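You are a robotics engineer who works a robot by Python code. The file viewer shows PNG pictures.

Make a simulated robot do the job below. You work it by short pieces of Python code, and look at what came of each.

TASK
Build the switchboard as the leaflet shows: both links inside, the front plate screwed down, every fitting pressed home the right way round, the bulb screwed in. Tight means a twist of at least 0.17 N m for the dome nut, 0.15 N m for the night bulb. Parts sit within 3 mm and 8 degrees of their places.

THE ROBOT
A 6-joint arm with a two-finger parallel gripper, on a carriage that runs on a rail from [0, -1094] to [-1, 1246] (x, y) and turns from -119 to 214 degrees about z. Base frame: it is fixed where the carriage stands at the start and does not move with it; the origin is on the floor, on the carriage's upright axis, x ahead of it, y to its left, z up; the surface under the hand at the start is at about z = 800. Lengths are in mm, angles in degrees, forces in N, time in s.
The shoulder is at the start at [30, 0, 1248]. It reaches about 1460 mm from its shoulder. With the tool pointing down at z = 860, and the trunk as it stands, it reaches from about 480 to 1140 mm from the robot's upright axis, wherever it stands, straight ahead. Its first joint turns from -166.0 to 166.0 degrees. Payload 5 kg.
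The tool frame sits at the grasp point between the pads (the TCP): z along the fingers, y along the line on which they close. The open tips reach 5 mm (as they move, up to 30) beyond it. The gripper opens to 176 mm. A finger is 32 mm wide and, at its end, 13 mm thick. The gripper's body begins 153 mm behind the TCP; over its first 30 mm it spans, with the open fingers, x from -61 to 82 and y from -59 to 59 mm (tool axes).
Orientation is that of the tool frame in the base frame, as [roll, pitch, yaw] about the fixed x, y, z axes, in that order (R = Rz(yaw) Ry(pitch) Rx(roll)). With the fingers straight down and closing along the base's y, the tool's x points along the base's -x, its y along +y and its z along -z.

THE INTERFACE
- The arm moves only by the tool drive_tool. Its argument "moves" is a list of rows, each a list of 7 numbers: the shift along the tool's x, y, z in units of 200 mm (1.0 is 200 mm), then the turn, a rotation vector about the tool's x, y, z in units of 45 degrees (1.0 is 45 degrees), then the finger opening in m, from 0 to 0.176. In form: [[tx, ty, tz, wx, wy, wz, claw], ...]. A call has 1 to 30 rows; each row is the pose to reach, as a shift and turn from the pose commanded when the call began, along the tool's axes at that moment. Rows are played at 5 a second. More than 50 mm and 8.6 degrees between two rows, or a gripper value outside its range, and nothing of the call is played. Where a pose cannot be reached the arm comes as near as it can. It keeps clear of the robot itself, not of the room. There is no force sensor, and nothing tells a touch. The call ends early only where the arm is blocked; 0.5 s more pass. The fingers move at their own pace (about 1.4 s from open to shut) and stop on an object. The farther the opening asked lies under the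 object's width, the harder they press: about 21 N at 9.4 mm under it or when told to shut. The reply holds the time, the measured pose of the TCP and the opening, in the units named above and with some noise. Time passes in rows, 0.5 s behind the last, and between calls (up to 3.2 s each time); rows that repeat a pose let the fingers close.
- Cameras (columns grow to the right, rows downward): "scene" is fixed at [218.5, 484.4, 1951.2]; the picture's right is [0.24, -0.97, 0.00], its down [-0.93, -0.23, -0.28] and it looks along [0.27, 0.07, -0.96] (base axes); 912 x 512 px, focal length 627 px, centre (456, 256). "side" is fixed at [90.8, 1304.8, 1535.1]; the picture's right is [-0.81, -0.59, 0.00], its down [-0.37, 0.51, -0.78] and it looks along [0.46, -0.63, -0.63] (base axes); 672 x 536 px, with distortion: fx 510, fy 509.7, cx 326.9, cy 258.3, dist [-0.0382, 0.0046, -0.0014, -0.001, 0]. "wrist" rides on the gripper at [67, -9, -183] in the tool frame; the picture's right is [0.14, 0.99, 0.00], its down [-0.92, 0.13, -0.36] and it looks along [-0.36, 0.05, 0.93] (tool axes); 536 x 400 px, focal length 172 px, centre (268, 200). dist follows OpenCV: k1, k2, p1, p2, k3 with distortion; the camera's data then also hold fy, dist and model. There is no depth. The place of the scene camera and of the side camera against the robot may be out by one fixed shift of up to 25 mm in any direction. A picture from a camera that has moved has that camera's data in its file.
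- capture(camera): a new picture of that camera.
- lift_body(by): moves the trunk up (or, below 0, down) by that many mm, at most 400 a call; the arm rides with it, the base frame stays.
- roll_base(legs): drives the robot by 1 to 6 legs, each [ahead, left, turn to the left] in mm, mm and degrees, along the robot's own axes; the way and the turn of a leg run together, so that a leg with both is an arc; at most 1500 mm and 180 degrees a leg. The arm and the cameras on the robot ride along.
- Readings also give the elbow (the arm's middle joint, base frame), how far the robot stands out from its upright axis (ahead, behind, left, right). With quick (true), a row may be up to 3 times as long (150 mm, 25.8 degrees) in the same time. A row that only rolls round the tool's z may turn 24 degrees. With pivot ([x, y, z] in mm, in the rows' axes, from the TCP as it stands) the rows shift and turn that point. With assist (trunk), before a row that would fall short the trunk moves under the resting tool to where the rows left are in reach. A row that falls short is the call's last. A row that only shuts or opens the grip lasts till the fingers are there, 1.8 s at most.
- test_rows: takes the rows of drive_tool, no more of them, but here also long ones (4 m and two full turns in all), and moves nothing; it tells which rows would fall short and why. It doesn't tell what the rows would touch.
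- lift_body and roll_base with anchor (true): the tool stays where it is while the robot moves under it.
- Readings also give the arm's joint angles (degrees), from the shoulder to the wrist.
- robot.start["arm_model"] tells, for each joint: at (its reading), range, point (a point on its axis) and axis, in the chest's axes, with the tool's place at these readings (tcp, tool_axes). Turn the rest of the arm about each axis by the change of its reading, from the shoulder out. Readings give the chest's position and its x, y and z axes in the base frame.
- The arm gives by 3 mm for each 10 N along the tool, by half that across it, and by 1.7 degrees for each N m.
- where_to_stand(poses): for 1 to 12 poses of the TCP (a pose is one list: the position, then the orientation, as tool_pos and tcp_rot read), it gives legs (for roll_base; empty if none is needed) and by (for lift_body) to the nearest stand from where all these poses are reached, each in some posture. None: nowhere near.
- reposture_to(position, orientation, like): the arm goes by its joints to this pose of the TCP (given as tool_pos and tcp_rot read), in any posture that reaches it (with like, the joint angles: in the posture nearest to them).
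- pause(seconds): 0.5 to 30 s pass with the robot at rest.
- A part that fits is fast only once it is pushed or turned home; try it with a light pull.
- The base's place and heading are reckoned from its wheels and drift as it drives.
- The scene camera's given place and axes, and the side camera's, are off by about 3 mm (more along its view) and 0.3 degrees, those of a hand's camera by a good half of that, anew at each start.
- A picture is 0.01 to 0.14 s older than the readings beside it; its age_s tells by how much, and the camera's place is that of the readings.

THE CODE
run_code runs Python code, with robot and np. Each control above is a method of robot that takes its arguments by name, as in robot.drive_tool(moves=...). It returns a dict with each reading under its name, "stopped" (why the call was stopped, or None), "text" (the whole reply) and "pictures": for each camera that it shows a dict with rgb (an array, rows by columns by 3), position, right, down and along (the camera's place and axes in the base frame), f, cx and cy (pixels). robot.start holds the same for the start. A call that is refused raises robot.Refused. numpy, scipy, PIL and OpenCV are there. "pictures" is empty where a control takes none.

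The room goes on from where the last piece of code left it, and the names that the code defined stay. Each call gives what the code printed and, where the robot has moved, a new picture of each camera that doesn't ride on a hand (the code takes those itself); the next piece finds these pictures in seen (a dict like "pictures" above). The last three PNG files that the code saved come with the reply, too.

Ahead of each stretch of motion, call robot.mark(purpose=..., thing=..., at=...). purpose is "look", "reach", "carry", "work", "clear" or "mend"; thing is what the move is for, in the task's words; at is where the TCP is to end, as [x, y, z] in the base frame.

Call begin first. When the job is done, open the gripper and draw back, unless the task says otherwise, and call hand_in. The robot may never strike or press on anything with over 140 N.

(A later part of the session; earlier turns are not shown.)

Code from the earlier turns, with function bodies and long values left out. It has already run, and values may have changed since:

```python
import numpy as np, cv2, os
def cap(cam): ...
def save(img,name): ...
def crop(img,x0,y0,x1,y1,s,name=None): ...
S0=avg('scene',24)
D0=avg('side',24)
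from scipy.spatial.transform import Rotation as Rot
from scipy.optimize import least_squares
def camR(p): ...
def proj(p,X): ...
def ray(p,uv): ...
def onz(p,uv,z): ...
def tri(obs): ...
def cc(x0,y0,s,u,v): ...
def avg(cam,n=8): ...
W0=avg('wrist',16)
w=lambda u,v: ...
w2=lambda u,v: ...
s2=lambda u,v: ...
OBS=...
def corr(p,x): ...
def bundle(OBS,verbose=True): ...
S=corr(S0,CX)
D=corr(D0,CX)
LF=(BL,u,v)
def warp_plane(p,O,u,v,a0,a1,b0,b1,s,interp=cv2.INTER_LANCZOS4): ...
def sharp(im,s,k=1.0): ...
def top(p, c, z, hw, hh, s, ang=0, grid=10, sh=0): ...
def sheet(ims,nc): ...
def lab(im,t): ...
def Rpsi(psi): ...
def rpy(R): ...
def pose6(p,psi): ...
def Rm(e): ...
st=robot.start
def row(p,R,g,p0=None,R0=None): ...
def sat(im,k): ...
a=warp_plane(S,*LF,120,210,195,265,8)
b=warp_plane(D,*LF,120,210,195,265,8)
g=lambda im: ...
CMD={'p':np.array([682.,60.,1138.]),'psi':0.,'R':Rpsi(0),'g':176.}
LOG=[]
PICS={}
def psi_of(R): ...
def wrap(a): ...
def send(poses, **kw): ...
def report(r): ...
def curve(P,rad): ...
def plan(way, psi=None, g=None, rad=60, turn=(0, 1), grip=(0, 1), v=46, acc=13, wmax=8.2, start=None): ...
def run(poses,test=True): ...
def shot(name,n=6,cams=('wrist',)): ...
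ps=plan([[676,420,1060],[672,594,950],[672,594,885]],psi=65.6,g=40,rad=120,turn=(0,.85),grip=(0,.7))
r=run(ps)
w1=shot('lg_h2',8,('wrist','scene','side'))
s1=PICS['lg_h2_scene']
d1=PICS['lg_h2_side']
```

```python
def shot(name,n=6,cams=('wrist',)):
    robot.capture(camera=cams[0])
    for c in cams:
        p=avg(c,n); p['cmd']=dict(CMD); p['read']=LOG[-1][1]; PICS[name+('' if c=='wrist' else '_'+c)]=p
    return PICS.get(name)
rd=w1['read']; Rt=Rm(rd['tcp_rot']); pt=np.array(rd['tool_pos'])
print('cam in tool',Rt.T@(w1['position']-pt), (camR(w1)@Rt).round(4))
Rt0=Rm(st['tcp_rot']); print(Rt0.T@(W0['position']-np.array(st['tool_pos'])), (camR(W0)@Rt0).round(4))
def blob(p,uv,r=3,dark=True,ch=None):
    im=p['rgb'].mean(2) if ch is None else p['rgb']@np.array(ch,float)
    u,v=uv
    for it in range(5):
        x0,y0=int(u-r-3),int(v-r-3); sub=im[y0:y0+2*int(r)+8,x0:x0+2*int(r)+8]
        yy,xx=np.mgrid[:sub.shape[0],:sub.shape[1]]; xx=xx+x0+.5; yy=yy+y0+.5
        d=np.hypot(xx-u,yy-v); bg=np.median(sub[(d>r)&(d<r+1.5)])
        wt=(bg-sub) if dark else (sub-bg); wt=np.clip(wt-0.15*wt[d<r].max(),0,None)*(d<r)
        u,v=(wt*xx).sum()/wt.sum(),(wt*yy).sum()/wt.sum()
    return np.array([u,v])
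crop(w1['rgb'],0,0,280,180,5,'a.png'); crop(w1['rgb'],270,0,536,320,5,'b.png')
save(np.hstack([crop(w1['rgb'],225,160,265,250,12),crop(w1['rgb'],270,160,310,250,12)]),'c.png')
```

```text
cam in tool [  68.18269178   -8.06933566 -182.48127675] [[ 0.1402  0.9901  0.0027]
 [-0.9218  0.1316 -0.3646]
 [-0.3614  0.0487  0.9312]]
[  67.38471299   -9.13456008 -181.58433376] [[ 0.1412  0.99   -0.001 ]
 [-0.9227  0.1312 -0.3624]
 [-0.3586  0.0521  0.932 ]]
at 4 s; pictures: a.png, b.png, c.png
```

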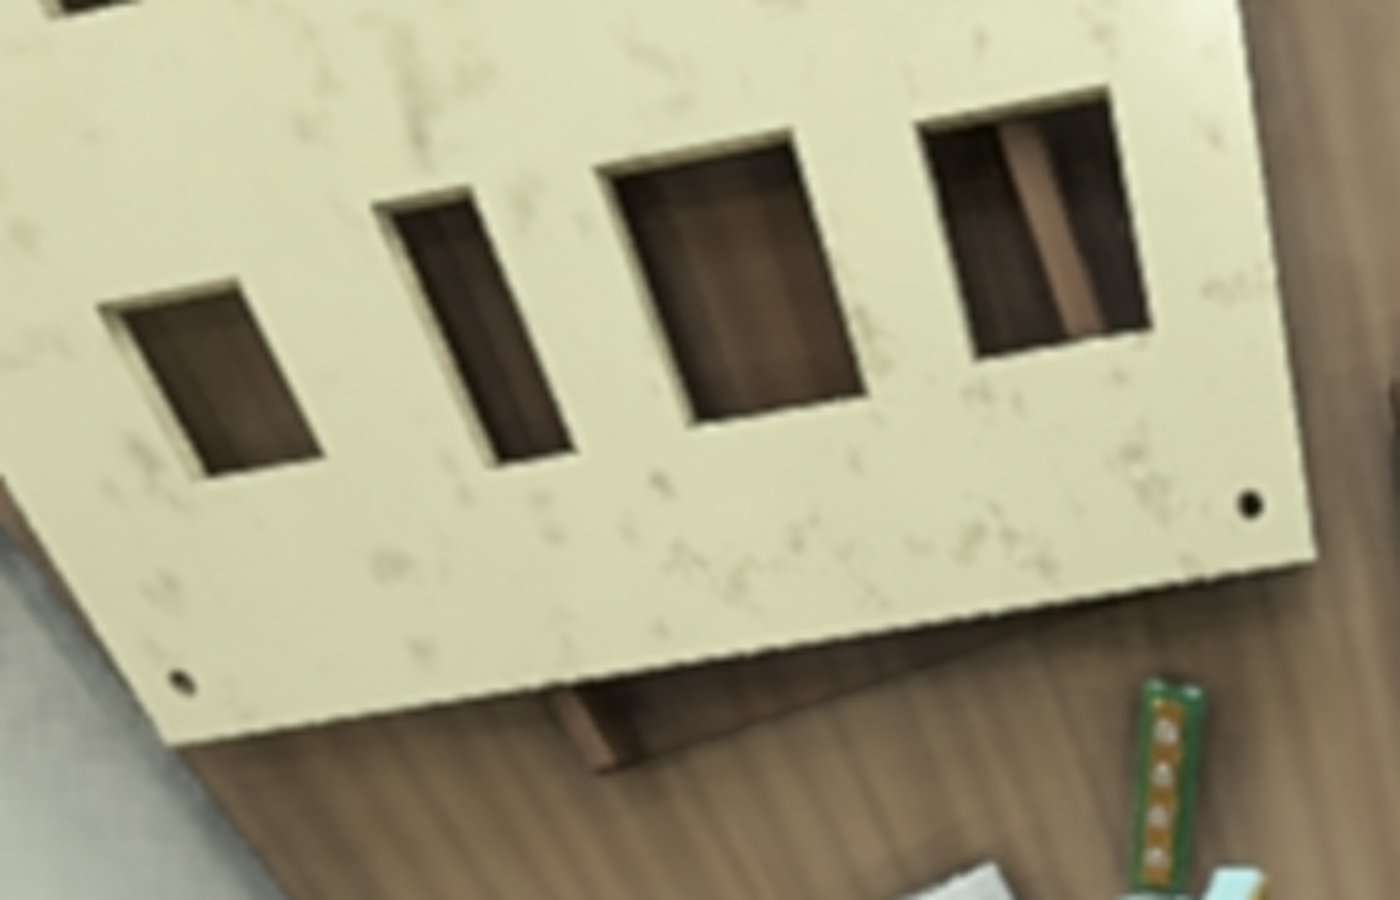

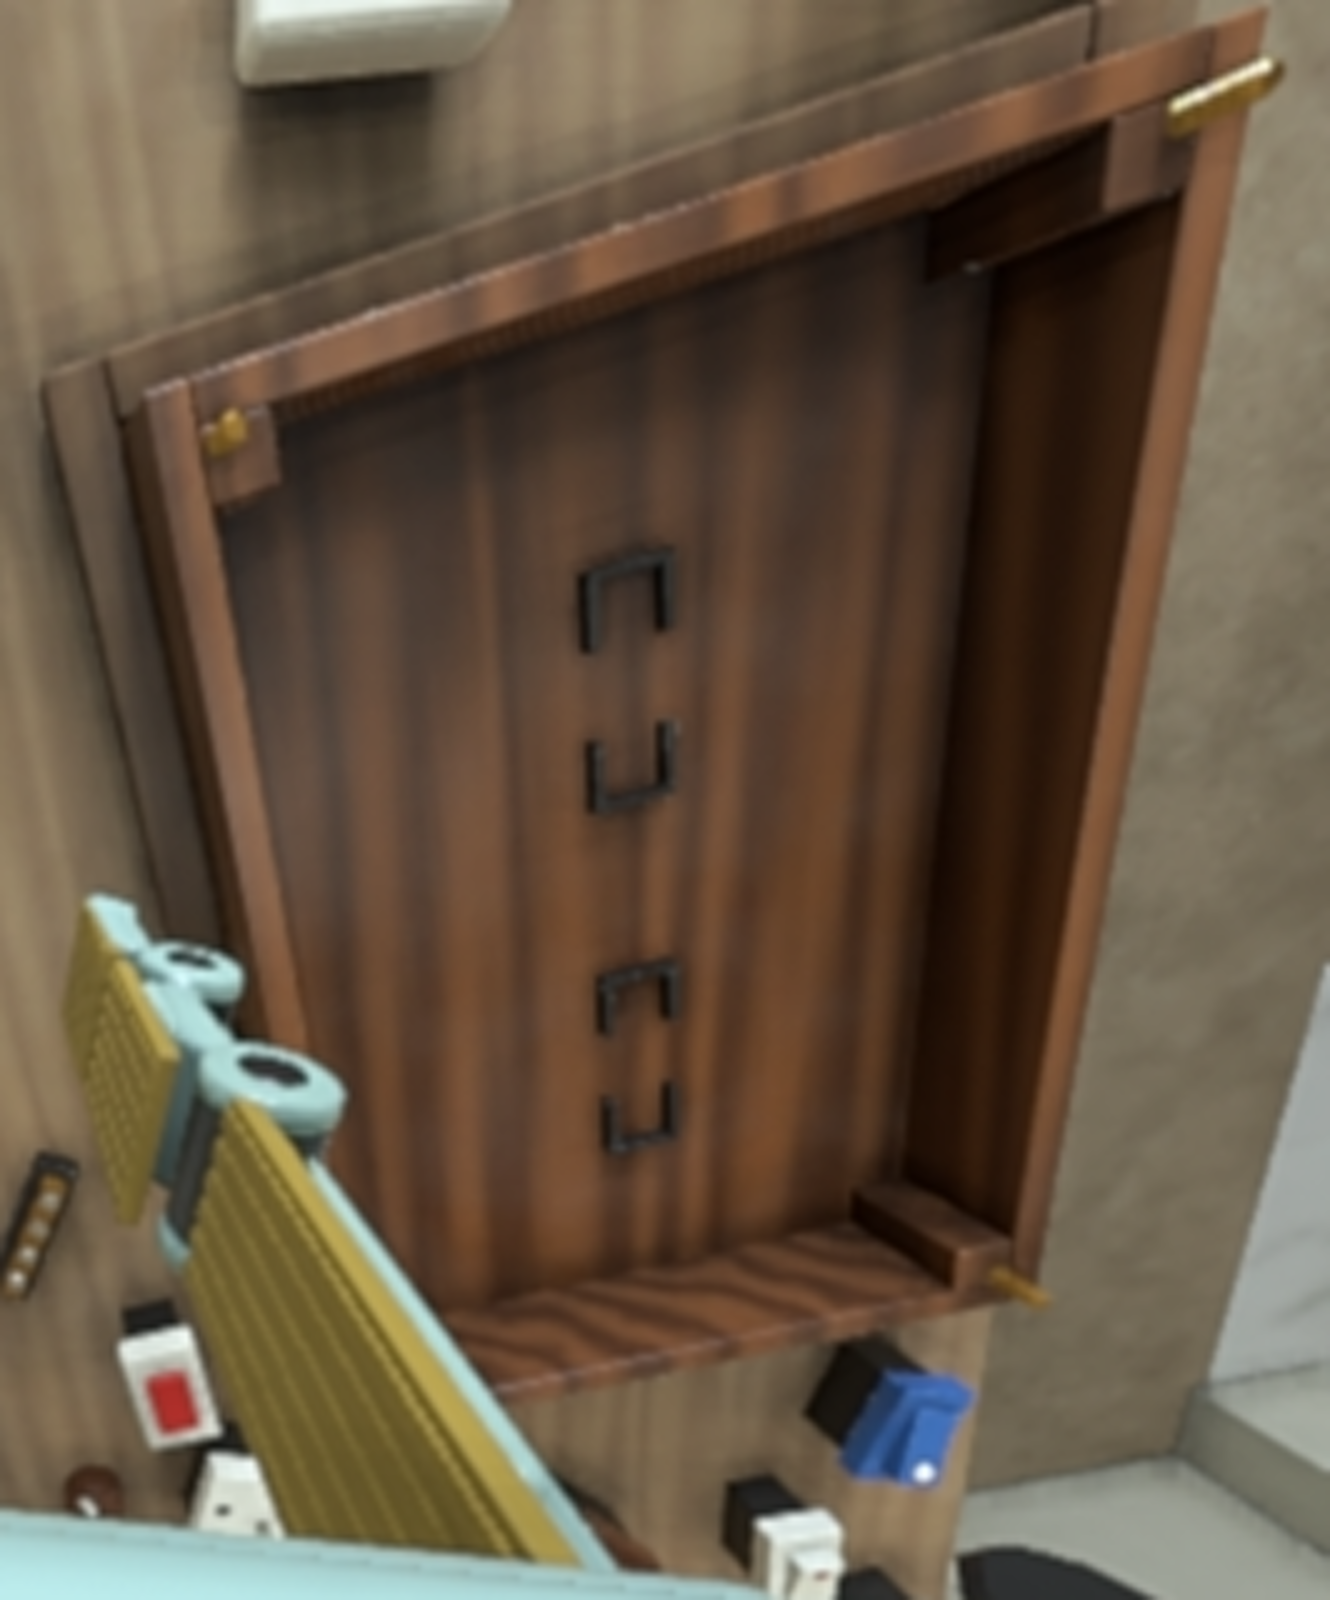

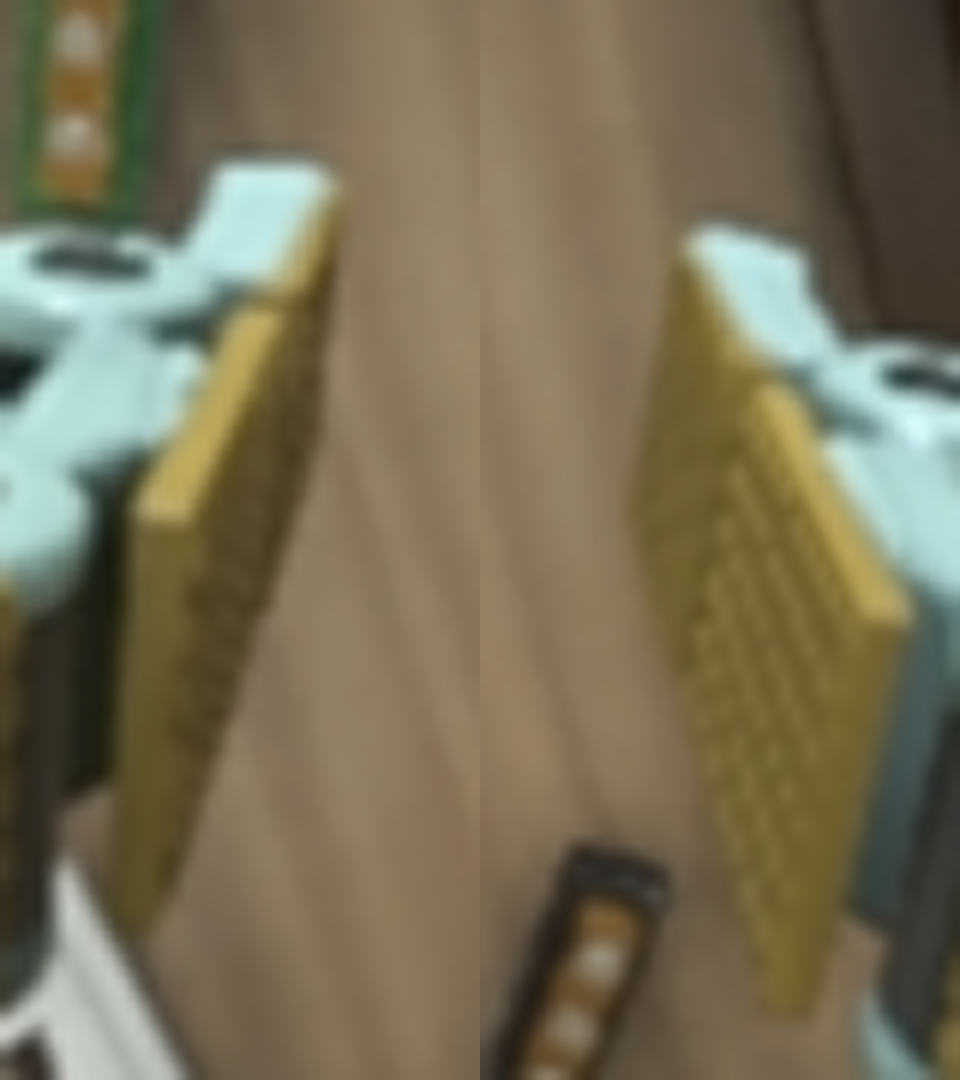

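```python
for i in range(4):
    r=robot.pause(seconds=0.5); p=cap('wrist')
    print(r['clock'],r['tool_pos'],r['tcp_rot'],r['finger_gap'],r['joint angles'],r['robot x, y, heading'],r['chest position'])
    print('   ',p['position'],p['along'],p['right'],blob(p,(250,100.8),4).round(2))
```

```text
4.8 [670.8, 594.7, 885.0] [-180.0, 0.0, -114.5] 40.6 [-42.8, 55.9, 0.0, 88.5, 0.0, 35.5, -22.7] [1.3, -2.0, -0.1] [-1.1, -0.7, 1248.9]
    [ 649.9  529.6 1067.7] [ 0.1048  0.3477 -0.9317] [-0.9592  0.2831 -0.0021] [250.15 101.14]
5.3 [670.8, 594.7, 885.0] [-180.0, -0.1, -114.5] 40.6 [-42.8, 55.9, 0.0, 88.5, 0.0, 35.5, -22.7] [1.3, -2.0, -0.1] [-1.1, -0.7, 1248.9]
    [ 649.9  529.6 1067.7] [ 0.1047  0.3476 -0.9317] [-0.9592  0.2831 -0.0021] [250.16 101.14]
5.8 [670.7, 594.7, 885.0] [-180.0, -0.1, -114.5] 40.6 [-42.8, 55.9, 0.0, 88.5, 0.0, 35.5, -22.7] [1.3, -2.0, -0.1] [-1.1, -0.7, 1248.9]
    [ 649.9  529.7 1067.7] [ 0.1046  0.3476 -0.9317] [-0.9592  0.283  -0.0021] [250.15 101.14]
6.3 [670.7, 594.7, 885.0] [-180.0, -0.1, -114.5] 40.6 [-42.8, 55.9, 0.0, 88.5, 0.0, 35.5, -22.7] [1.3, -2.0, -0.1] [-1.1, -0.7, 1248.9]
    [ 649.9  529.7 1067.7] [ 0.1046  0.3476 -0.9317] [-0.9592  0.283  -0.002 ] [250.12 101.14]
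at 6 s; pictures: scene, side
```

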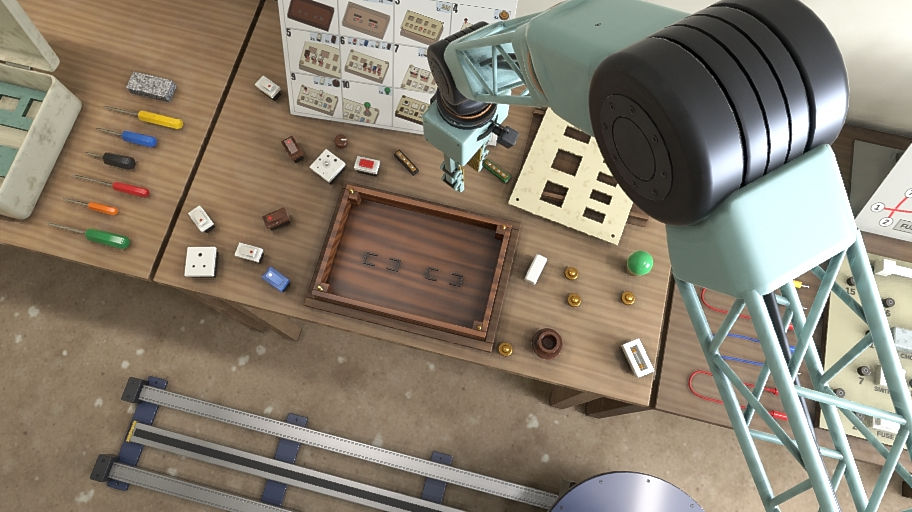

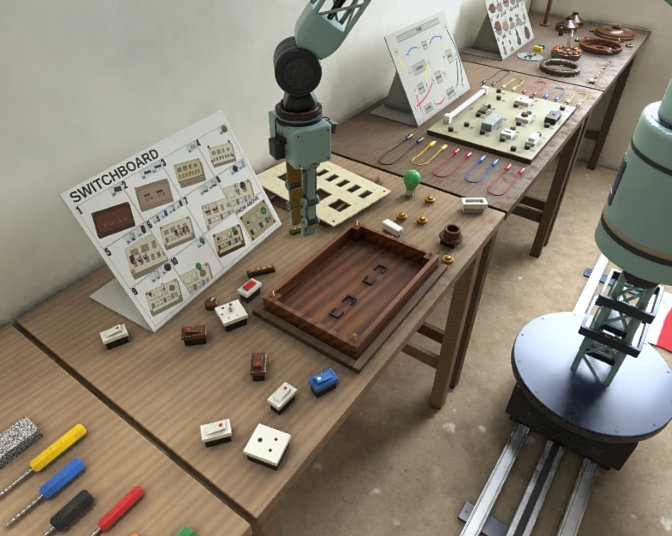

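```python
w1=shot('lg_h3',8,('wrist','scene','side')); s1=PICS['lg_h3_scene']; d1=PICS['lg_h3_side']
def corr(p,x,xv=None):
    q=dict(p); c=p['cam']; R=camR(p)
    if c=='scene': dp=x[0:3]+x[3:6]; R2=R@Rot.from_rotvec(np.radians(x[6:9])).as_matrix().T
    elif c=='side': dp=x[0:3]+x[9:12]; R2=R@Rot.from_rotvec(np.radians(x[12:15])).as_matrix().T
    else: dp=R.T@x[15:18]; R2=Rot.from_rotvec(np.radians(x[18:21])).as_matrix().T@R
    q['position']=p['position']+dp
    if xv is not None:
        q['position']=q['position']+xv[:3]; R2=R2@Rot.from_rotvec(np.radians(xv[3:])).as_matrix().T
    q['right'],q['down'],q['along']=R2; q['_R']=R2
    return q
def camR(p):
    if '_R' in p: return p['_R']
    R=np.array([p['right'],p['down'],p['along']],float)
    u,s,vt=np.linalg.svd(R); return u@vt
def bundle(OBS,extra=None,verbose=True,sv=(.5,.07)):
    names=sorted(set(o[0] for o in OBS))
    X0=np.array([tri([(o[1],o[2]) for o in OBS if o[0]==n])[0] for n in names])
    views={}
    for o in OBS: views.setdefault(id(o[1]),(o[1],[]))[1].append(o)
    vs=[(p,np.array([names.index(o[0]) for o in os_]),np.array([o[2] for o in os_]),np.array([o[3] for o in os_])) for p,os_ in views.values()]
    wi=[i for i,v in enumerate(vs) if v[0]['cam']=='wrist']; n0=21+6*len(wi)
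    sig=np.r_[[15]*3,[2]*3,[.2]*3,[2]*3,[.2]*3,[1.2]*3,[.12]*3,([sv[0]]*3+[sv[1]]*3)*len(wi)]
    def f(z):
        x=z[:21]; X=z[n0:].reshape(-1,3); r=[z[:n0]/sig]
        for i,(p,ix,uv,s) in enumerate(vs):
            xv=z[21+6*wi.index(i):27+6*wi.index(i)] if i in wi else None
            r.append(((proj(corr(p,x,xv),X[ix])-uv)/s[:,None]).ravel())
        if extra: r.append(extra(dict(zip(names,X))))
        return np.concatenate(r)
    s=least_squares(f,np.r_[np.zeros(n0),X0.ravel()],loss='soft_l1',f_scale=2)
    sd=np.sqrt(np.diag(np.linalg.inv(s.jac.T@s.jac)))
    np.set_printoptions(suppress=True,linewidth=150)
    if verbose:
        print('x',s.x[:21].round(2),'\nsd',sd[:21].round(2),'cost',2*s.cost,len(s.fun)-len(s.x)); print(s.x[21:n0].reshape(-1,6).round(2))
        for i,n in enumerate(names): print(n,s.x[n0+3*i:n0+3+3*i].round(1),sd[n0+3*i:n0+3+3*i].round(1))
    return s.x[:21],dict(zip(names,s.x[n0:].reshape(-1,3))),s
a5=lambda u,v: cc(0,0,5,u,v); b5=lambda u,v: cc(270,0,5,u,v)
OBS+=[('holeA',w1,tuple(blob(w1,(250,101),4)),.15),('holeD',w1,a5(180,682),.25),
 ('studFR',w1,b5(226,430),.6),('studNR',w1,b5(1268,74),1.0),('studNL',w1,b5(1041,1296),.8),('bluedot',w1,b5(923,1472),.25),('w2dot',w1,b5(823,1575),.3),
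 ('pcA',w1,a5(1315,558),.3),('pcA',S0,cc(480,50,4,113,611),.4),('pcA',D0,cc(250,140,5,418,432),.4),('pcA',W0,w(723,952),.3),
 ('pcD',w1,a5(171,747),.3),('pcD',S0,cc(480,50,4,337,71),.4),
 ('bxFR',w1,b5(146,392),.3),('bxFR',S0,cc(290,130,5,1111,476),.4),
 ('bxNR',w1,b5(1266,6),.4),('bxNR',S0,cc(290,130,5,976,1037),.4),('bxNR',D0,cc(240,200,5,996,277),.4),('bxNR',W0,w(1064,247),.4),
 ('lfBR',w1,cc(190,110,8,70,498),.3),('lfBR',S0,cc(270,0,6,1358,873),.4),('lfBR',D0,cc(250,150,8,258,589),.4),('lfBR',W0,w(690,1174),.4)]
def extra(P):
    return np.r_[(np.array([P[k][2] for k in('holeB','holeC','holeD','pcA','pcD')])-P['holeA'][2])/.3,(np.array([P[k][2] for k in('studFL','studNL','studNR')])-P['studFR'][2])/.5,
      (P['bxFR'][2]-P['bxNR'][2])/.3,(P['sockE'][2]-P['sockL'][2])/.3,(P['w1dot'][2]-P['br2dot'][2])/.3,(P['w1dot'][2]-P['bluedot'][2])/.3]
CX,PB,sol=bundle(OBS,extra)
S=corr(S0,CX); D=corr(D0,CX); W=corr(w1,CX)
def totool(X,p=None,R=None): return (CMD['R'] if R is None else R).T@(np.asarray(X)-(CMD['p'] if p is None else p))
def onplane(p,uv,O,n):
    d=ray(p,uv); return p['position']+d*((O-p['position'])@n)/(d@n)
Rt=CMD['R']; pt=np.array([670.7,594.7,885.])
for uv,xx in [(cc(225,160,12,346,183),16),(cc(270,160,12,678-480,240),16),(cc(270,160,12,630-480,515),-16)]:
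    print(totool(onplane(W,uv,pt+Rt[:,0]*xx,Rt[:,0]),pt).round(1))
for nm,obs in [('tipL',[(W,cc(225,160,12,346,183)),(S,cc(400,110,5,1192-800,309))]),('tipRfar',[(W,cc(270,160,12,630-480,515)),(D,cc(250,150,8,1208-800,682))])]:
    X,e=tri(obs); print(nm,totool(X,pt).round(1),e)
```

```text
x [-16.4    5.58 -11.2   -0.73   0.38  -2.09   0.11  -0.13   0.12   0.46  -0.28   1.83   0.01  -0.05   0.03   0.27  -0.63  -0.31  -0.16   0.05   0.03] 
sd [2.48 2.29 2.66 1.74 1.86 1.93 0.08 0.1  0.09 1.72 1.86 1.9  0.09 0.1  0.09 0.96 1.05 1.19 0.1  0.07 0.09] cost 61.684239611887485 84
[[-0.03  0.12  0.54  0.01 -0.03  0.02]
 [ 0.04 -0.13 -0.52  0.02  0.01 -0.03]]
bc [ 717.7 -105.9  819.1] [2.  2.2 4.2]
bluedot [400.6 890.6 836.5] [1.2 1.5 1.6]
bn [ 379.7 -108.1  818.6] [1.2 1.4 2.2]
br1dot [504.3 927.5 836.6] [1.3 1.6 1.8]
br2dot [662.  943.5 836.4] [1.5 1.6 1.7]
bulb [582.7 246.8 852.3] [1.1 1.  1.8]
bxFR [601.6 486.5 844.9] [1.1 1.  1.6]
bxNR [384.  486.4 845. ] [1.  1.  1.6]
holder [404.6 374.8 844.3] [1.  1.  1.7]
holeA [660.9 487.8 820.9] [1.1 1.  1.6]
holeB [634.1 298.4 820.9] [1.1 1.  1.6]
holeC [921.4 256.8 820.9] [1.7 1.2 1.6]
holeD [949.2 445.8 821. ] [1.8 1.2 1.6]
jigNL [366.  820.1 812.2] [1.3 1.5 2.2]
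lfBR [767.2 553.6 807.1] [1.4 1.2 1.9]
pcA [649.1 503.6 820.9] [1.1 1.1 1.6]
pcD [964.9 458.7 820.9] [1.9 1.3 1.6]
sockE [ 406.3 1031.   830. ] [1.4 1.7 1.8]
sockL [ 382.5 1034.8  830. ] [1.4 1.7 1.8]
sockN [ 387.7 1016.1  829.7] [1.4 1.7 1.8]
studFL [587.1 790.2 856.8] [1.4 1.5 1.6]
studFR [588.8 499.9 856.9] [1.2 1.1 1.6]
studNL [396.5 790.9 857. ] [1.2 1.5 1.6]
studNR [396.8 499.1 857.1] [1.1 1.1 1.6]
t1 [ 444.5 -132.7  829.2] [1.2 1.5 2.4]
t11 [ 564.1 -180.8  830.8] [1.4 1.9 3. ]
t15 [ 653.6 -140.2  831.9] [1.6 2.1 3.6]
t16 [ 629.1 -206.1  830.4] [1.6 2.4 3.7]
t2 [ 414.9 -168.3  828.6] [1.3 1.6 2.3]
t7 [ 494.4 -172.7  829.2] [1.3 1.7 2.6]
w1dot [ 469.  1050.6  836.5] [1.4 1.8 1.6]
w2dot [433.1 938.5 836.6] [1.3 1.6 1.6]
[ 16.  -18.7  31.2]
[16.  23.  29.8]
[-16.   23.4  30.7]
tipL [ 18.2 -18.3  22.8] [array([ 0.01, -0.09]), array([-0.04, -0.04])]
tipRfar [-14.5  22.8  26.8] [array([-0.01,  0.01]), array([0., 0.])]
at 6 s; pictures: none, as the robot has not moved
```

```python
EX=np.array([1.,0,0]); EY=np.array([0,1.,0]); EZ=np.array([0,0,1.])
def patch(p,c,z,hx,hy,s=1): return warp_plane(p,np.array([c[0],c[1],z],float),-EY,EX,-hy,hy,-hx,hx,s,cv2.INTER_CUBIC).mean(2)
def hp(a): return cv2.GaussianBlur(a,(0,0),1.2)-cv2.GaussianBlur(a,(0,0),5)
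def sweep(p,q,c,hx,hy,zs):
    o=[]
    for z in zs:
        a=hp(patch(p,c,z,hx,hy)); b=hp(patch(q,c,z,hx,hy)); o.append(np.corrcoef(a.ravel(),b.ravel())[0,1])
    i=int(np.argmax(o)); return zs[i],round(o[i],2)
zs=np.arange(790,820,.5)
for c,hx,hy in [((660,545),22,25),((880,520),45,25),((530,640),25,80),((435,640),20,80)]:
    print(c,sweep(W,S,c,hx,hy,zs),sweep(W,D,c,hx,hy,zs),sweep(S,D,c,hx,hy,zs))
X,e=tri([(S,cc(480,50,4,697,1412-0)),(D,cc(250,140,5,1277,368))]); print(X,e)
S1=corr(s1,CX); D1=corr(d1,CX)
c=onz(W,cc(190,110,8,338,390),814); print(c)
save(sheet([lab(top(p,c,z,40,40,6),'z%d'%z) for z in (811,815) for p in (W,S1,D1)],3),'a.png')
bc=np.array([492.2,645.0]);
save(sheet([lab(top(p,bc+[-12,-60],z,45,30,6),'z%d'%z) for z in (809,813) for p in (W,S,D)],3),'b.png')
```

```text
(660, 545) (np.float64(800.0), np.float64(0.7)) (np.float64(819.5), np.float64(0.4)) (np.float64(799.0), np.float64(0.53))
(880, 520) (np.float64(805.0), np.float64(0.89)) (np.float64(791.0), np.float64(0.15)) (np.float64(803.0), np.float64(0.13))
(530, 640) (np.float64(809.0), np.float64(0.98)) (np.float64(809.0), np.float64(0.99)) (np.float64(808.5), np.float64(0.98))
(435, 640) (np.float64(809.0), np.float64(0.97)) (np.float64(809.0), np.float64(0.99)) (np.float64(808.5), np.float64(0.96))
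[350.68386557 165.93329372 792.82328566] [array([0.  , 1.52]), array([-1.01, -0.32])]
[709.35800763 548.5752014  814.        ]
at 6 s; pictures: a.png, b.png
```

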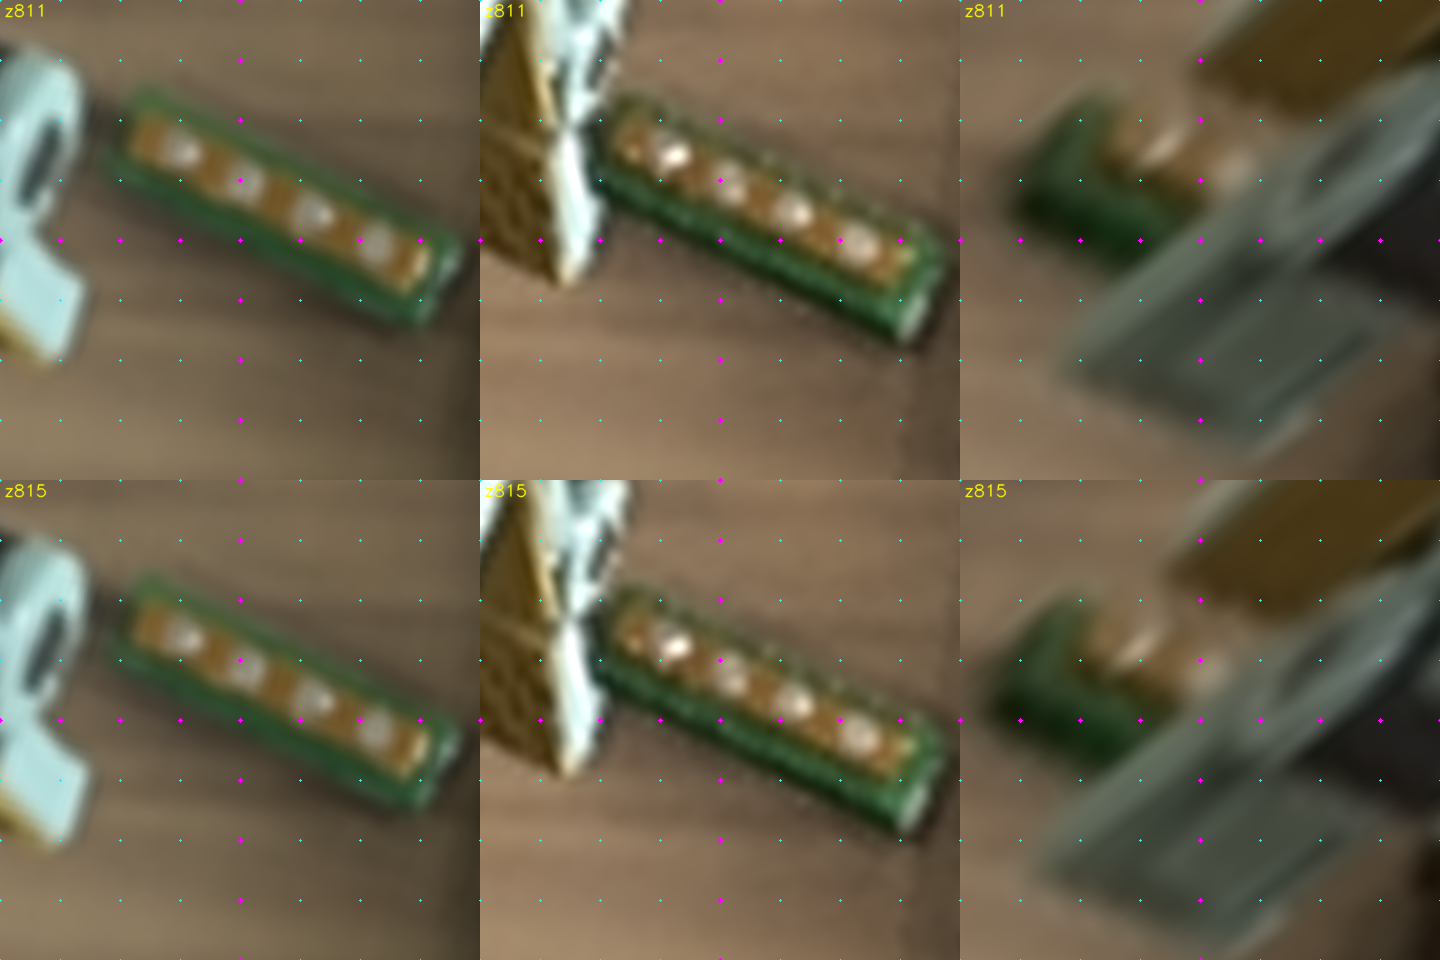

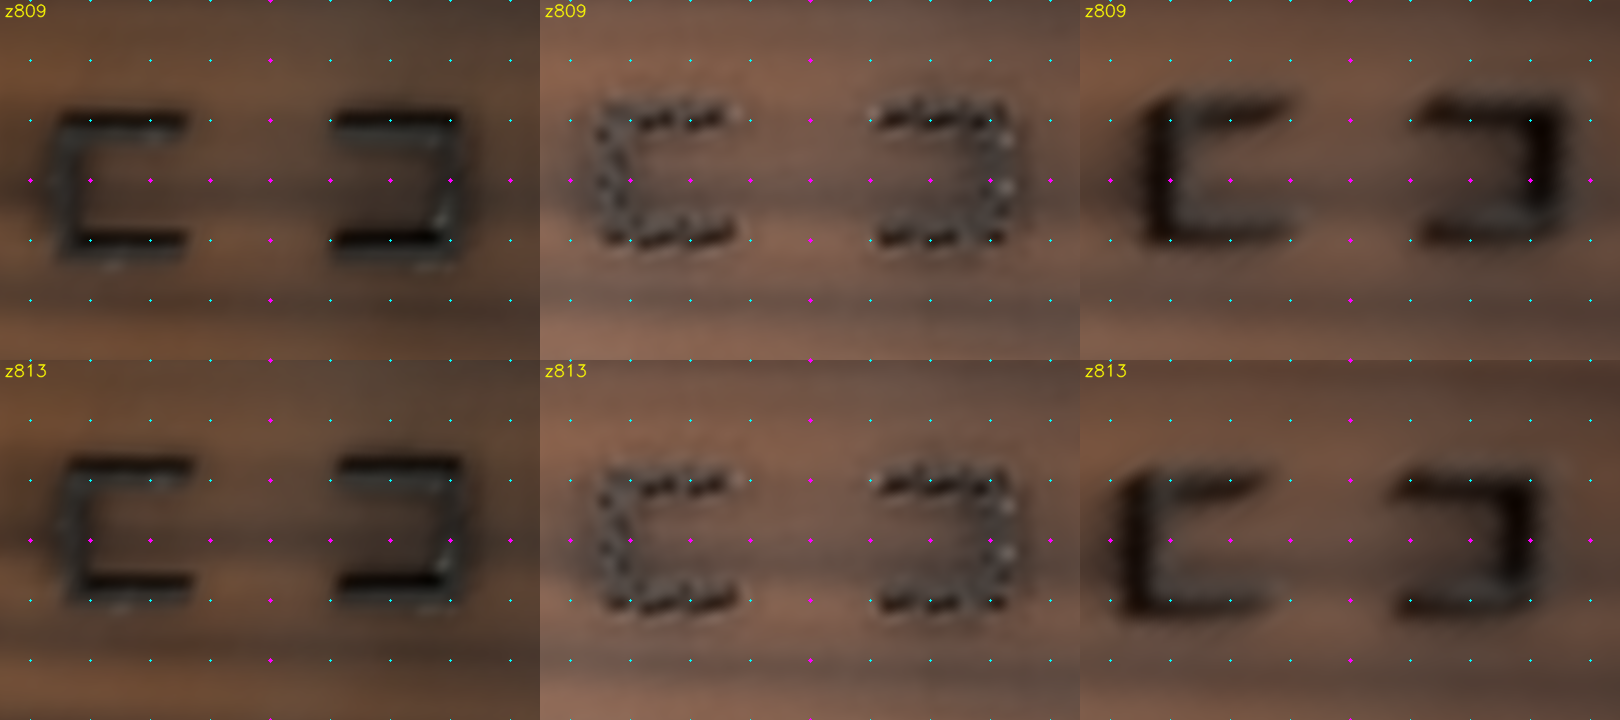

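```python
W0c=corr(W0,CX); zs=np.arange(794,812,.5)
for c,hx,hy in [((590,1040),60,45),((580,930),35,50),((460,300),60,25),((700,670),40,18),((650,660),25,25),((690,620),40,30)]:
    print(c,'WS',sweep(W,S1,c,hx,hy,zs),'W0S',sweep(W0c,S,c,hx,hy,zs),'SD',sweep(S,D,c,hx,hy,zs),'WD',sweep(W,D,c,hx,hy,zs))
def boxm(c,psi,lx,ly,z0,z1):
    a=np.radians(psi); u=np.array([np.cos(a),np.sin(a),0]); v=np.array([-np.sin(a),np.cos(a),0]); c=np.array([c[0],c[1],0.])
    q=[c+sx*lx/2*u+sy*ly/2*v for sx,sy in((1,1),(1,-1),(-1,-1),(-1,1))]; E=[]
    for i in range(4):
        E+=[np.array([q[i]+z*EZ,q[(i+1)%4]+z*EZ]) for z in {z0,z1}]
        if z0!=z1: E.append(np.array([q[i]+z0*EZ,q[i]+z1*EZ]))
    return E
def circ(c,r,z,n=40):
    t=np.linspace(0,2*np.pi,n); return [np.c_[c[0]+r*np.cos(t),c[1]+r*np.sin(t),np.full(n,z)]]
def over(p,E,X,half,s,gam=1.,col=(255,0,255),E2=None):
    uv=proj(p,X)[0]; x0=int(uv[0]-half); y0=int(uv[1]-half)
    M=np.array([[1/s,0,x0+.5/s-.5],[0,1/s,y0+.5/s-.5]])
    im=cv2.warpAffine((255*(p['rgb']/255)**gam).astype(np.float32),M,(int(2*half*s),int(2*half*s)),flags=cv2.INTER_CUBIC|cv2.WARP_INVERSE_MAP)
    im=np.clip(im,0,255).astype(np.uint8).copy()
    for EE,cl in((E,col),(E2 or [],(0,255,255))):
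      for e in EE:
        q=((proj(p,e)-[x0,y0])*s-.5)*16
        cv2.polylines(im,[q.round().astype(np.int32)],False,cl,1,cv2.LINE_AA,4)
    return lab(im,'%d,%d x%g'%(x0,y0,s))
def both(p,E,X,half,s,gam=1.): return np.vstack([over(p,[],X,half,s,gam),over(p,E,X,half,s,gam)])
E=boxm((672.6,593.6),65.6,60,15,803,811); E1=boxm((715.6,542.1),64.6,60,15,803,811)
save(np.hstack([both(D,E,[672,594,808],17,15,.7),both(S,E,[672,594,808],17,15,.7),both(W,E1,[715,542,808],25.5,10,.7)]),'a.png')
```

```text
numpy/lib/_function_base_impl.py:3065: RuntimeWarning: invalid value encountered in divide
  c /= stddev[:, None]
numpy/lib/_function_base_impl.py:3066: RuntimeWarning: invalid value encountered in divide
  c /= stddev[None, :]
(590, 1040) WS (np.float64(794.5), np.float64(0.06)) W0S (np.float64(794.0), np.float64(nan)) SD (np.float64(800.0), np.float64(0.97)) WD (np.float64(796.0), np.float64(0.06))
(580, 930) WS (np.float64(800.0), np.float64(0.05)) W0S (np.float64(801.0), np.float64(nan)) SD (np.float64(800.5), np.float64(0.8)) WD (np.float64(800.0), np.float64(0.03))
(460, 300) WS (np.float64(794.0), np.float64(nan)) W0S (np.float64(800.0), np.float64(0.96)) SD (np.float64(801.0), np.float64(0.37)) WD (np.float64(794.0), np.float64(nan))
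(700, 670) WS (np.float64(798.5), np.float64(0.88)) W0S (np.float64(798.5), np.float64(0.91)) SD (np.float64(801.5), np.float64(0.64)) WD (np.float64(801.0), np.float64(0.47))
(650, 660) WS (np.float64(810.0), np.float64(0.11)) W0S (np.float64(799.5), np.float64(0.93)) SD (np.float64(794.5), np.float64(0.72)) WD (np.float64(802.5), np.float64(0.12))
(690, 620) WS (np.float64(795.0), np.float64(0.1)) W0S (np.float64(811.5), np.float64(0.48)) SD (np.float64(801.0), np.float64(0.5)) WD (np.float64(805.5), np.float64(0.06))
at 6 s; pictures: a.png
```

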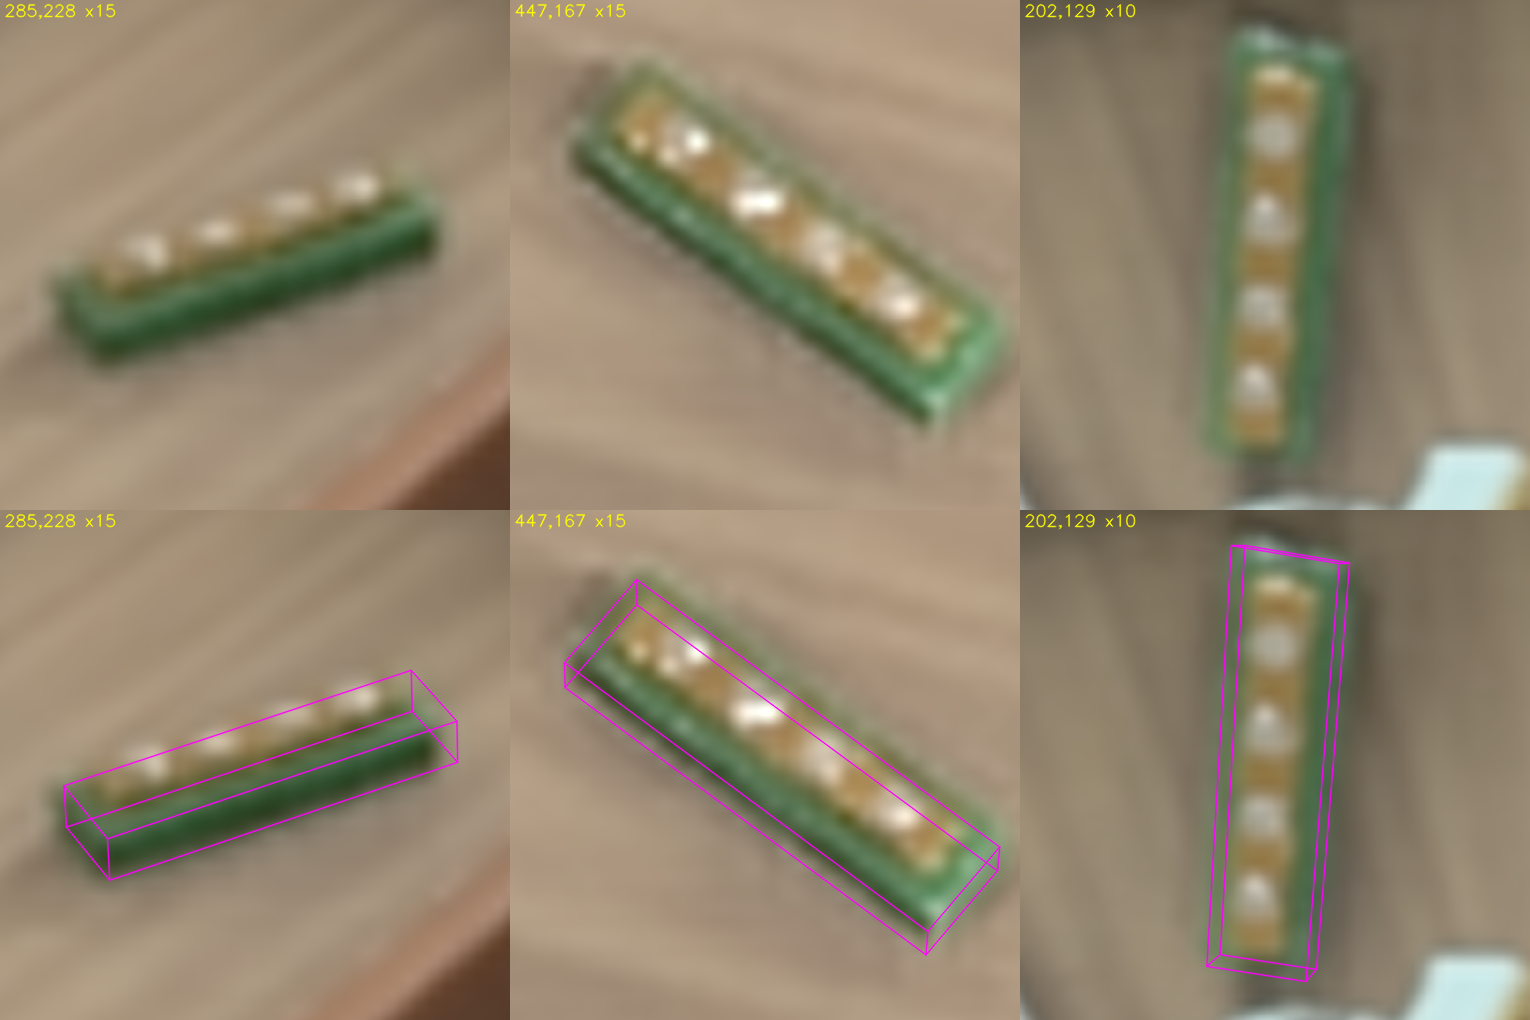

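```python
tg=np.array([715.6+3.0,542.1-1.5])
robot.mark(purpose='reach',thing='green link',at=[*tg,835.3])
r=run(plan([[*tg,872],[*tg,835.3]],psi=64.6,g=32,rad=30,turn=(0,.6),grip=(0,.5),acc=9))
w2_=shot('lg_g',6,('wrist','side')); print(w2_['position'], totool(w2_['position']))
crop(w2_['rgb'],0,0,536,340,3,'a.png'); crop(w2_['rgb'],228,150,308,240,12,'b.png'); crop(PICS['lg_g_side']['rgb'],270,190,330,250,12,'c.png')
```

```text
t=8.0 cmd [718.6 540.6 835.3] 64.6 err [ 0.6 -0.2 -0.2] [-0.05  0.13  0.1 ] gap 32.6 q7 -26.7 
[ 698.2  475.4 1016.9] [  67.64773782   -9.53853072 -181.6       ]
at 8 s; pictures: scene, side, a.png, b.png, c.png
```

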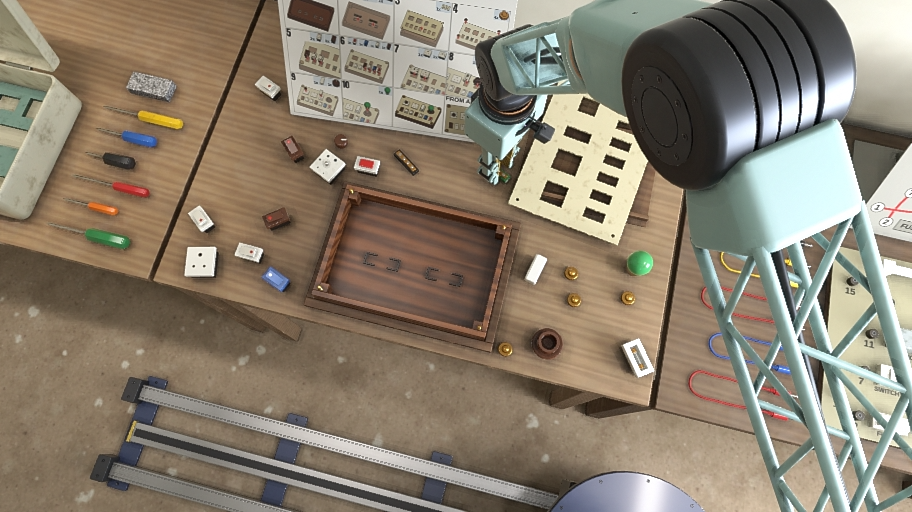

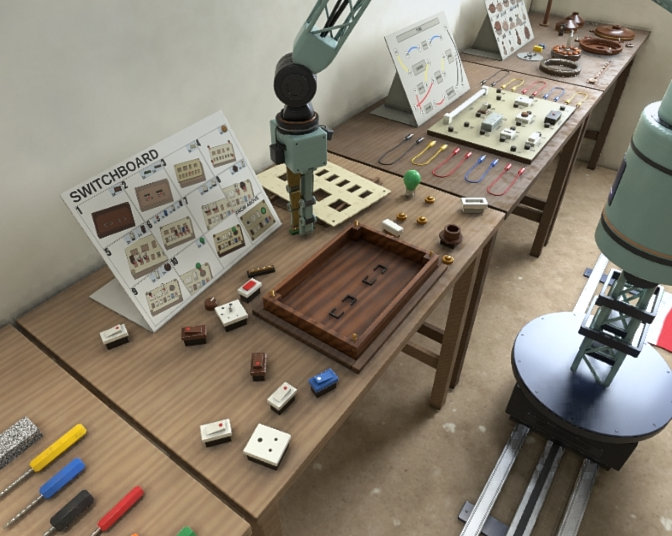

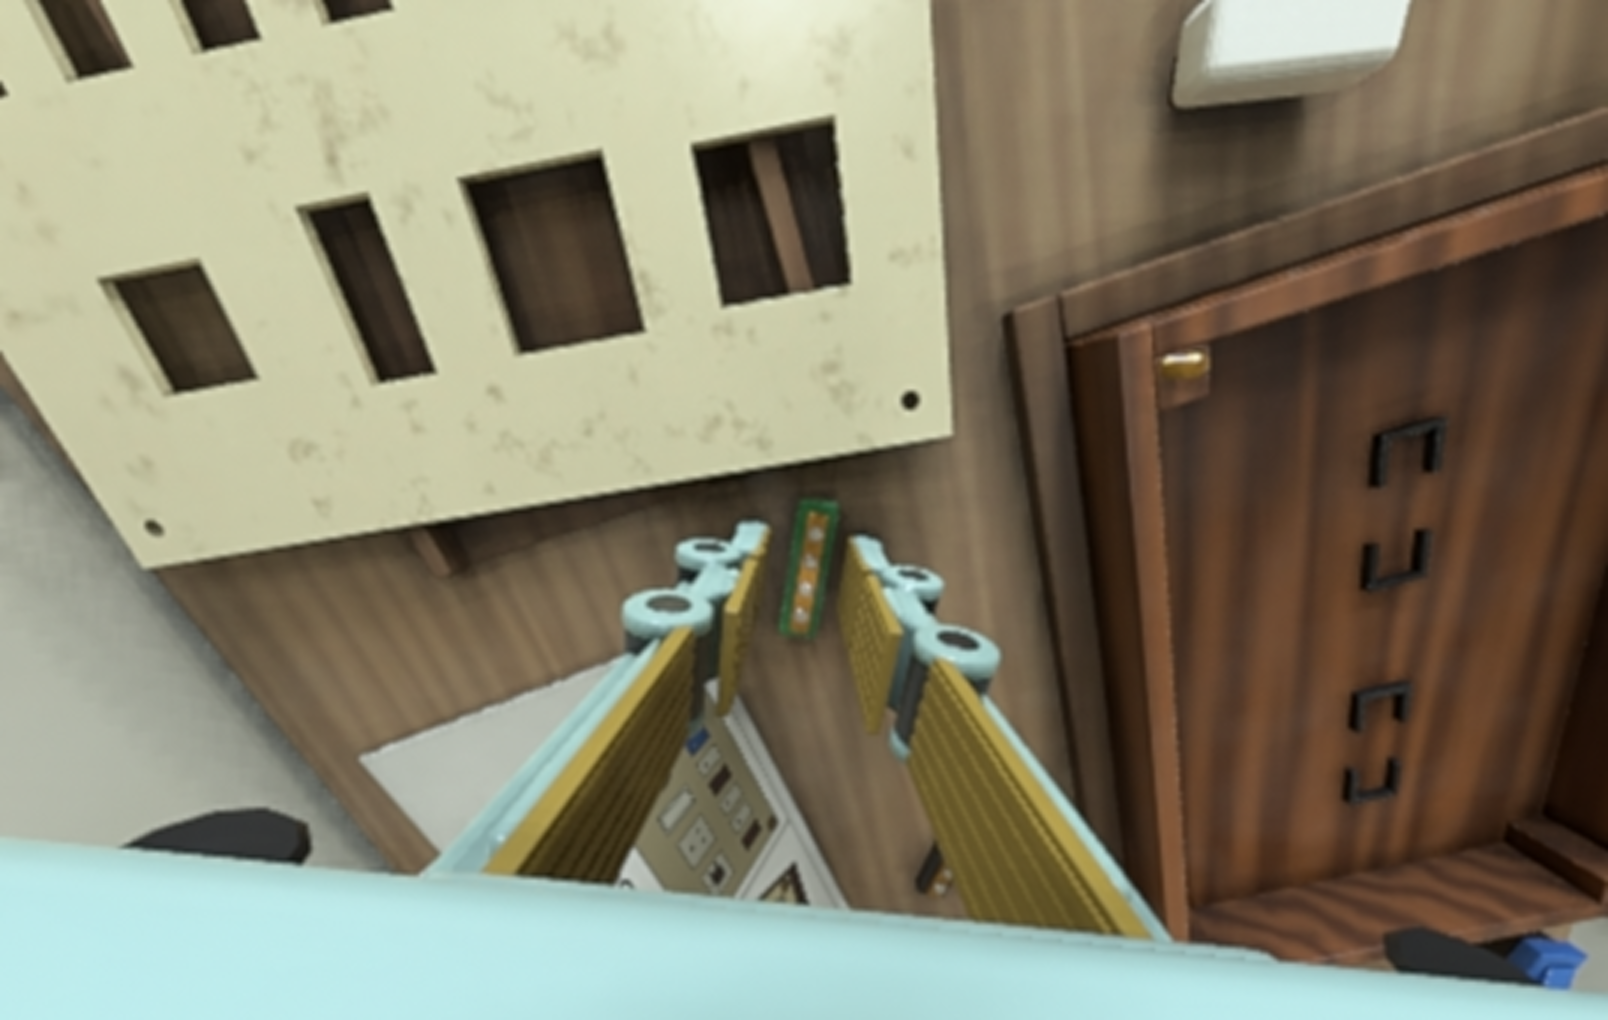

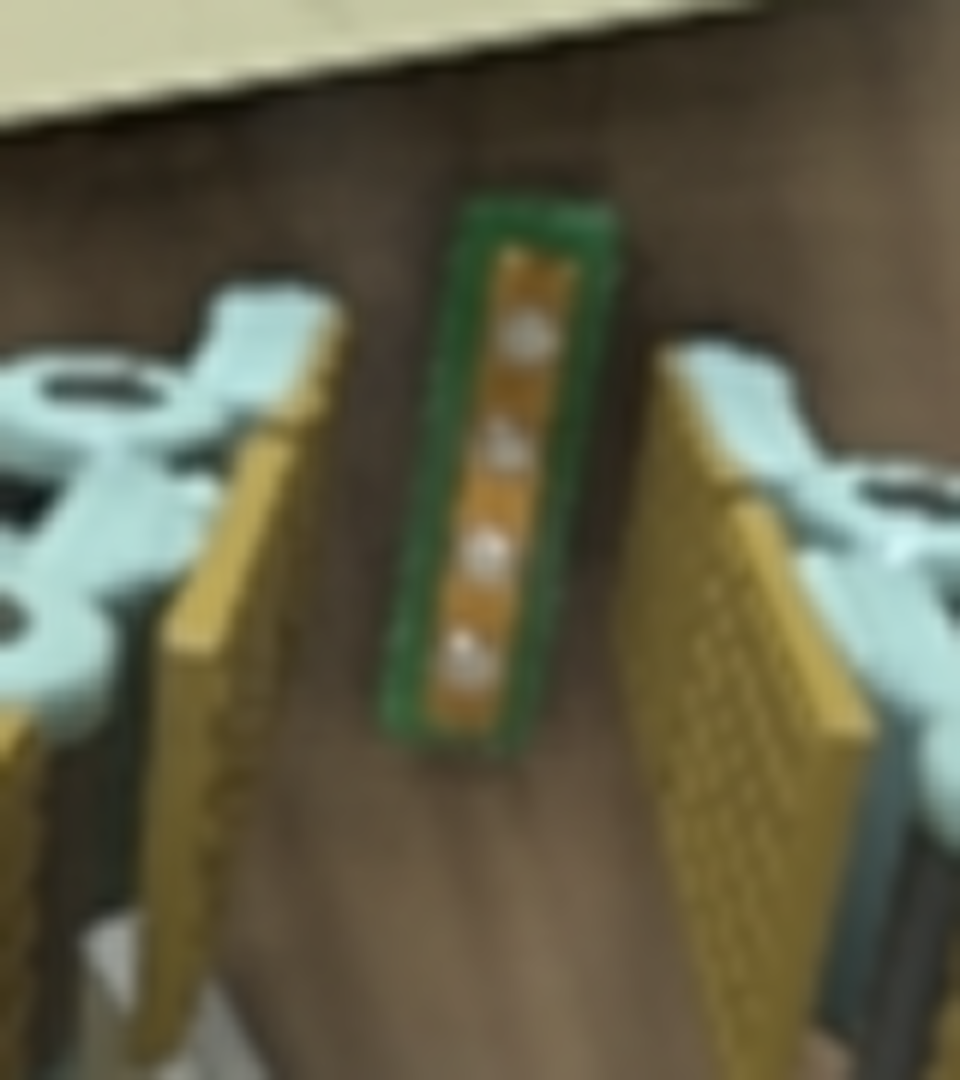

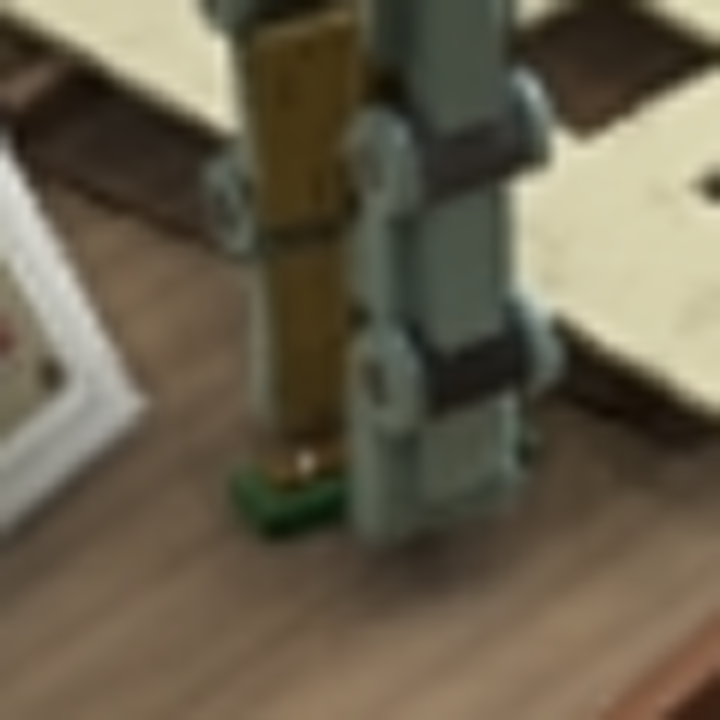

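```python
S=corr(S0,CX); D=corr(D0,CX); W2=corr(w2_,CX)
BL,e=tri([(S,cc(270,0,6,122,688)),(D,cc(50,100,5,523,1158))]); BR=PB['lfBR']
p1,e=tri([(S,cc(270,0,6,1443,68)),(D,cc(50,100,5,878,120))])
u=(BR-BL)/np.linalg.norm(BR-BL); v=p1-BL; v-=u*(v@u); v/=np.linalg.norm(v); LF=(BL,u,v); print(LF)
save(np.hstack([sharp(warp_plane(q,*LF,310,415,5,85,7),10,.8) for q in (W,W2)]),'a.png')
save(sharp(warp_plane(W,*LF,310,415,90,185,10),10,.8),'b.png')
for k in ('holeA','holeD'):
    uv=proj(W2,PB[k])[0]; print(k,uv.round(2),blob(w2_,uv,4).round(2))
    uv=proj(W,PB[k])[0]; print(k,uv.round(2),blob(w1,uv,4).round(2))
for k,uv in (('pcA',(952/3,435/3)),('pcD',(144/3,570/3)),('bxFR',(1117/3,327/3))): print(k,proj(W2,PB[k])[0].round(2),np.round(uv,2))
```

```text
(array([732.06383102, 971.47128733, 807.90984855]), array([ 0.08377872, -0.99648263, -0.00186975]), array([0.50349955, 0.04071208, 0.86303576]))
holeA [304.44 134.14] [303.49 133.5 ]
holeA [250.12 101.14] [250.11 101.14]
holeD [ 52.38 176.32] [ 51.24 175.92]
holeD [ 36.69 136.25] [ 36.14 136.44]
pcA [318.36 145.53] [317.33 145.  ]
pcD [ 49.69 190.29] [ 48. 190.]
bxFR [374.37 111.7 ] [372.33 109.  ]
at 8 s; pictures: a.png, b.png
```

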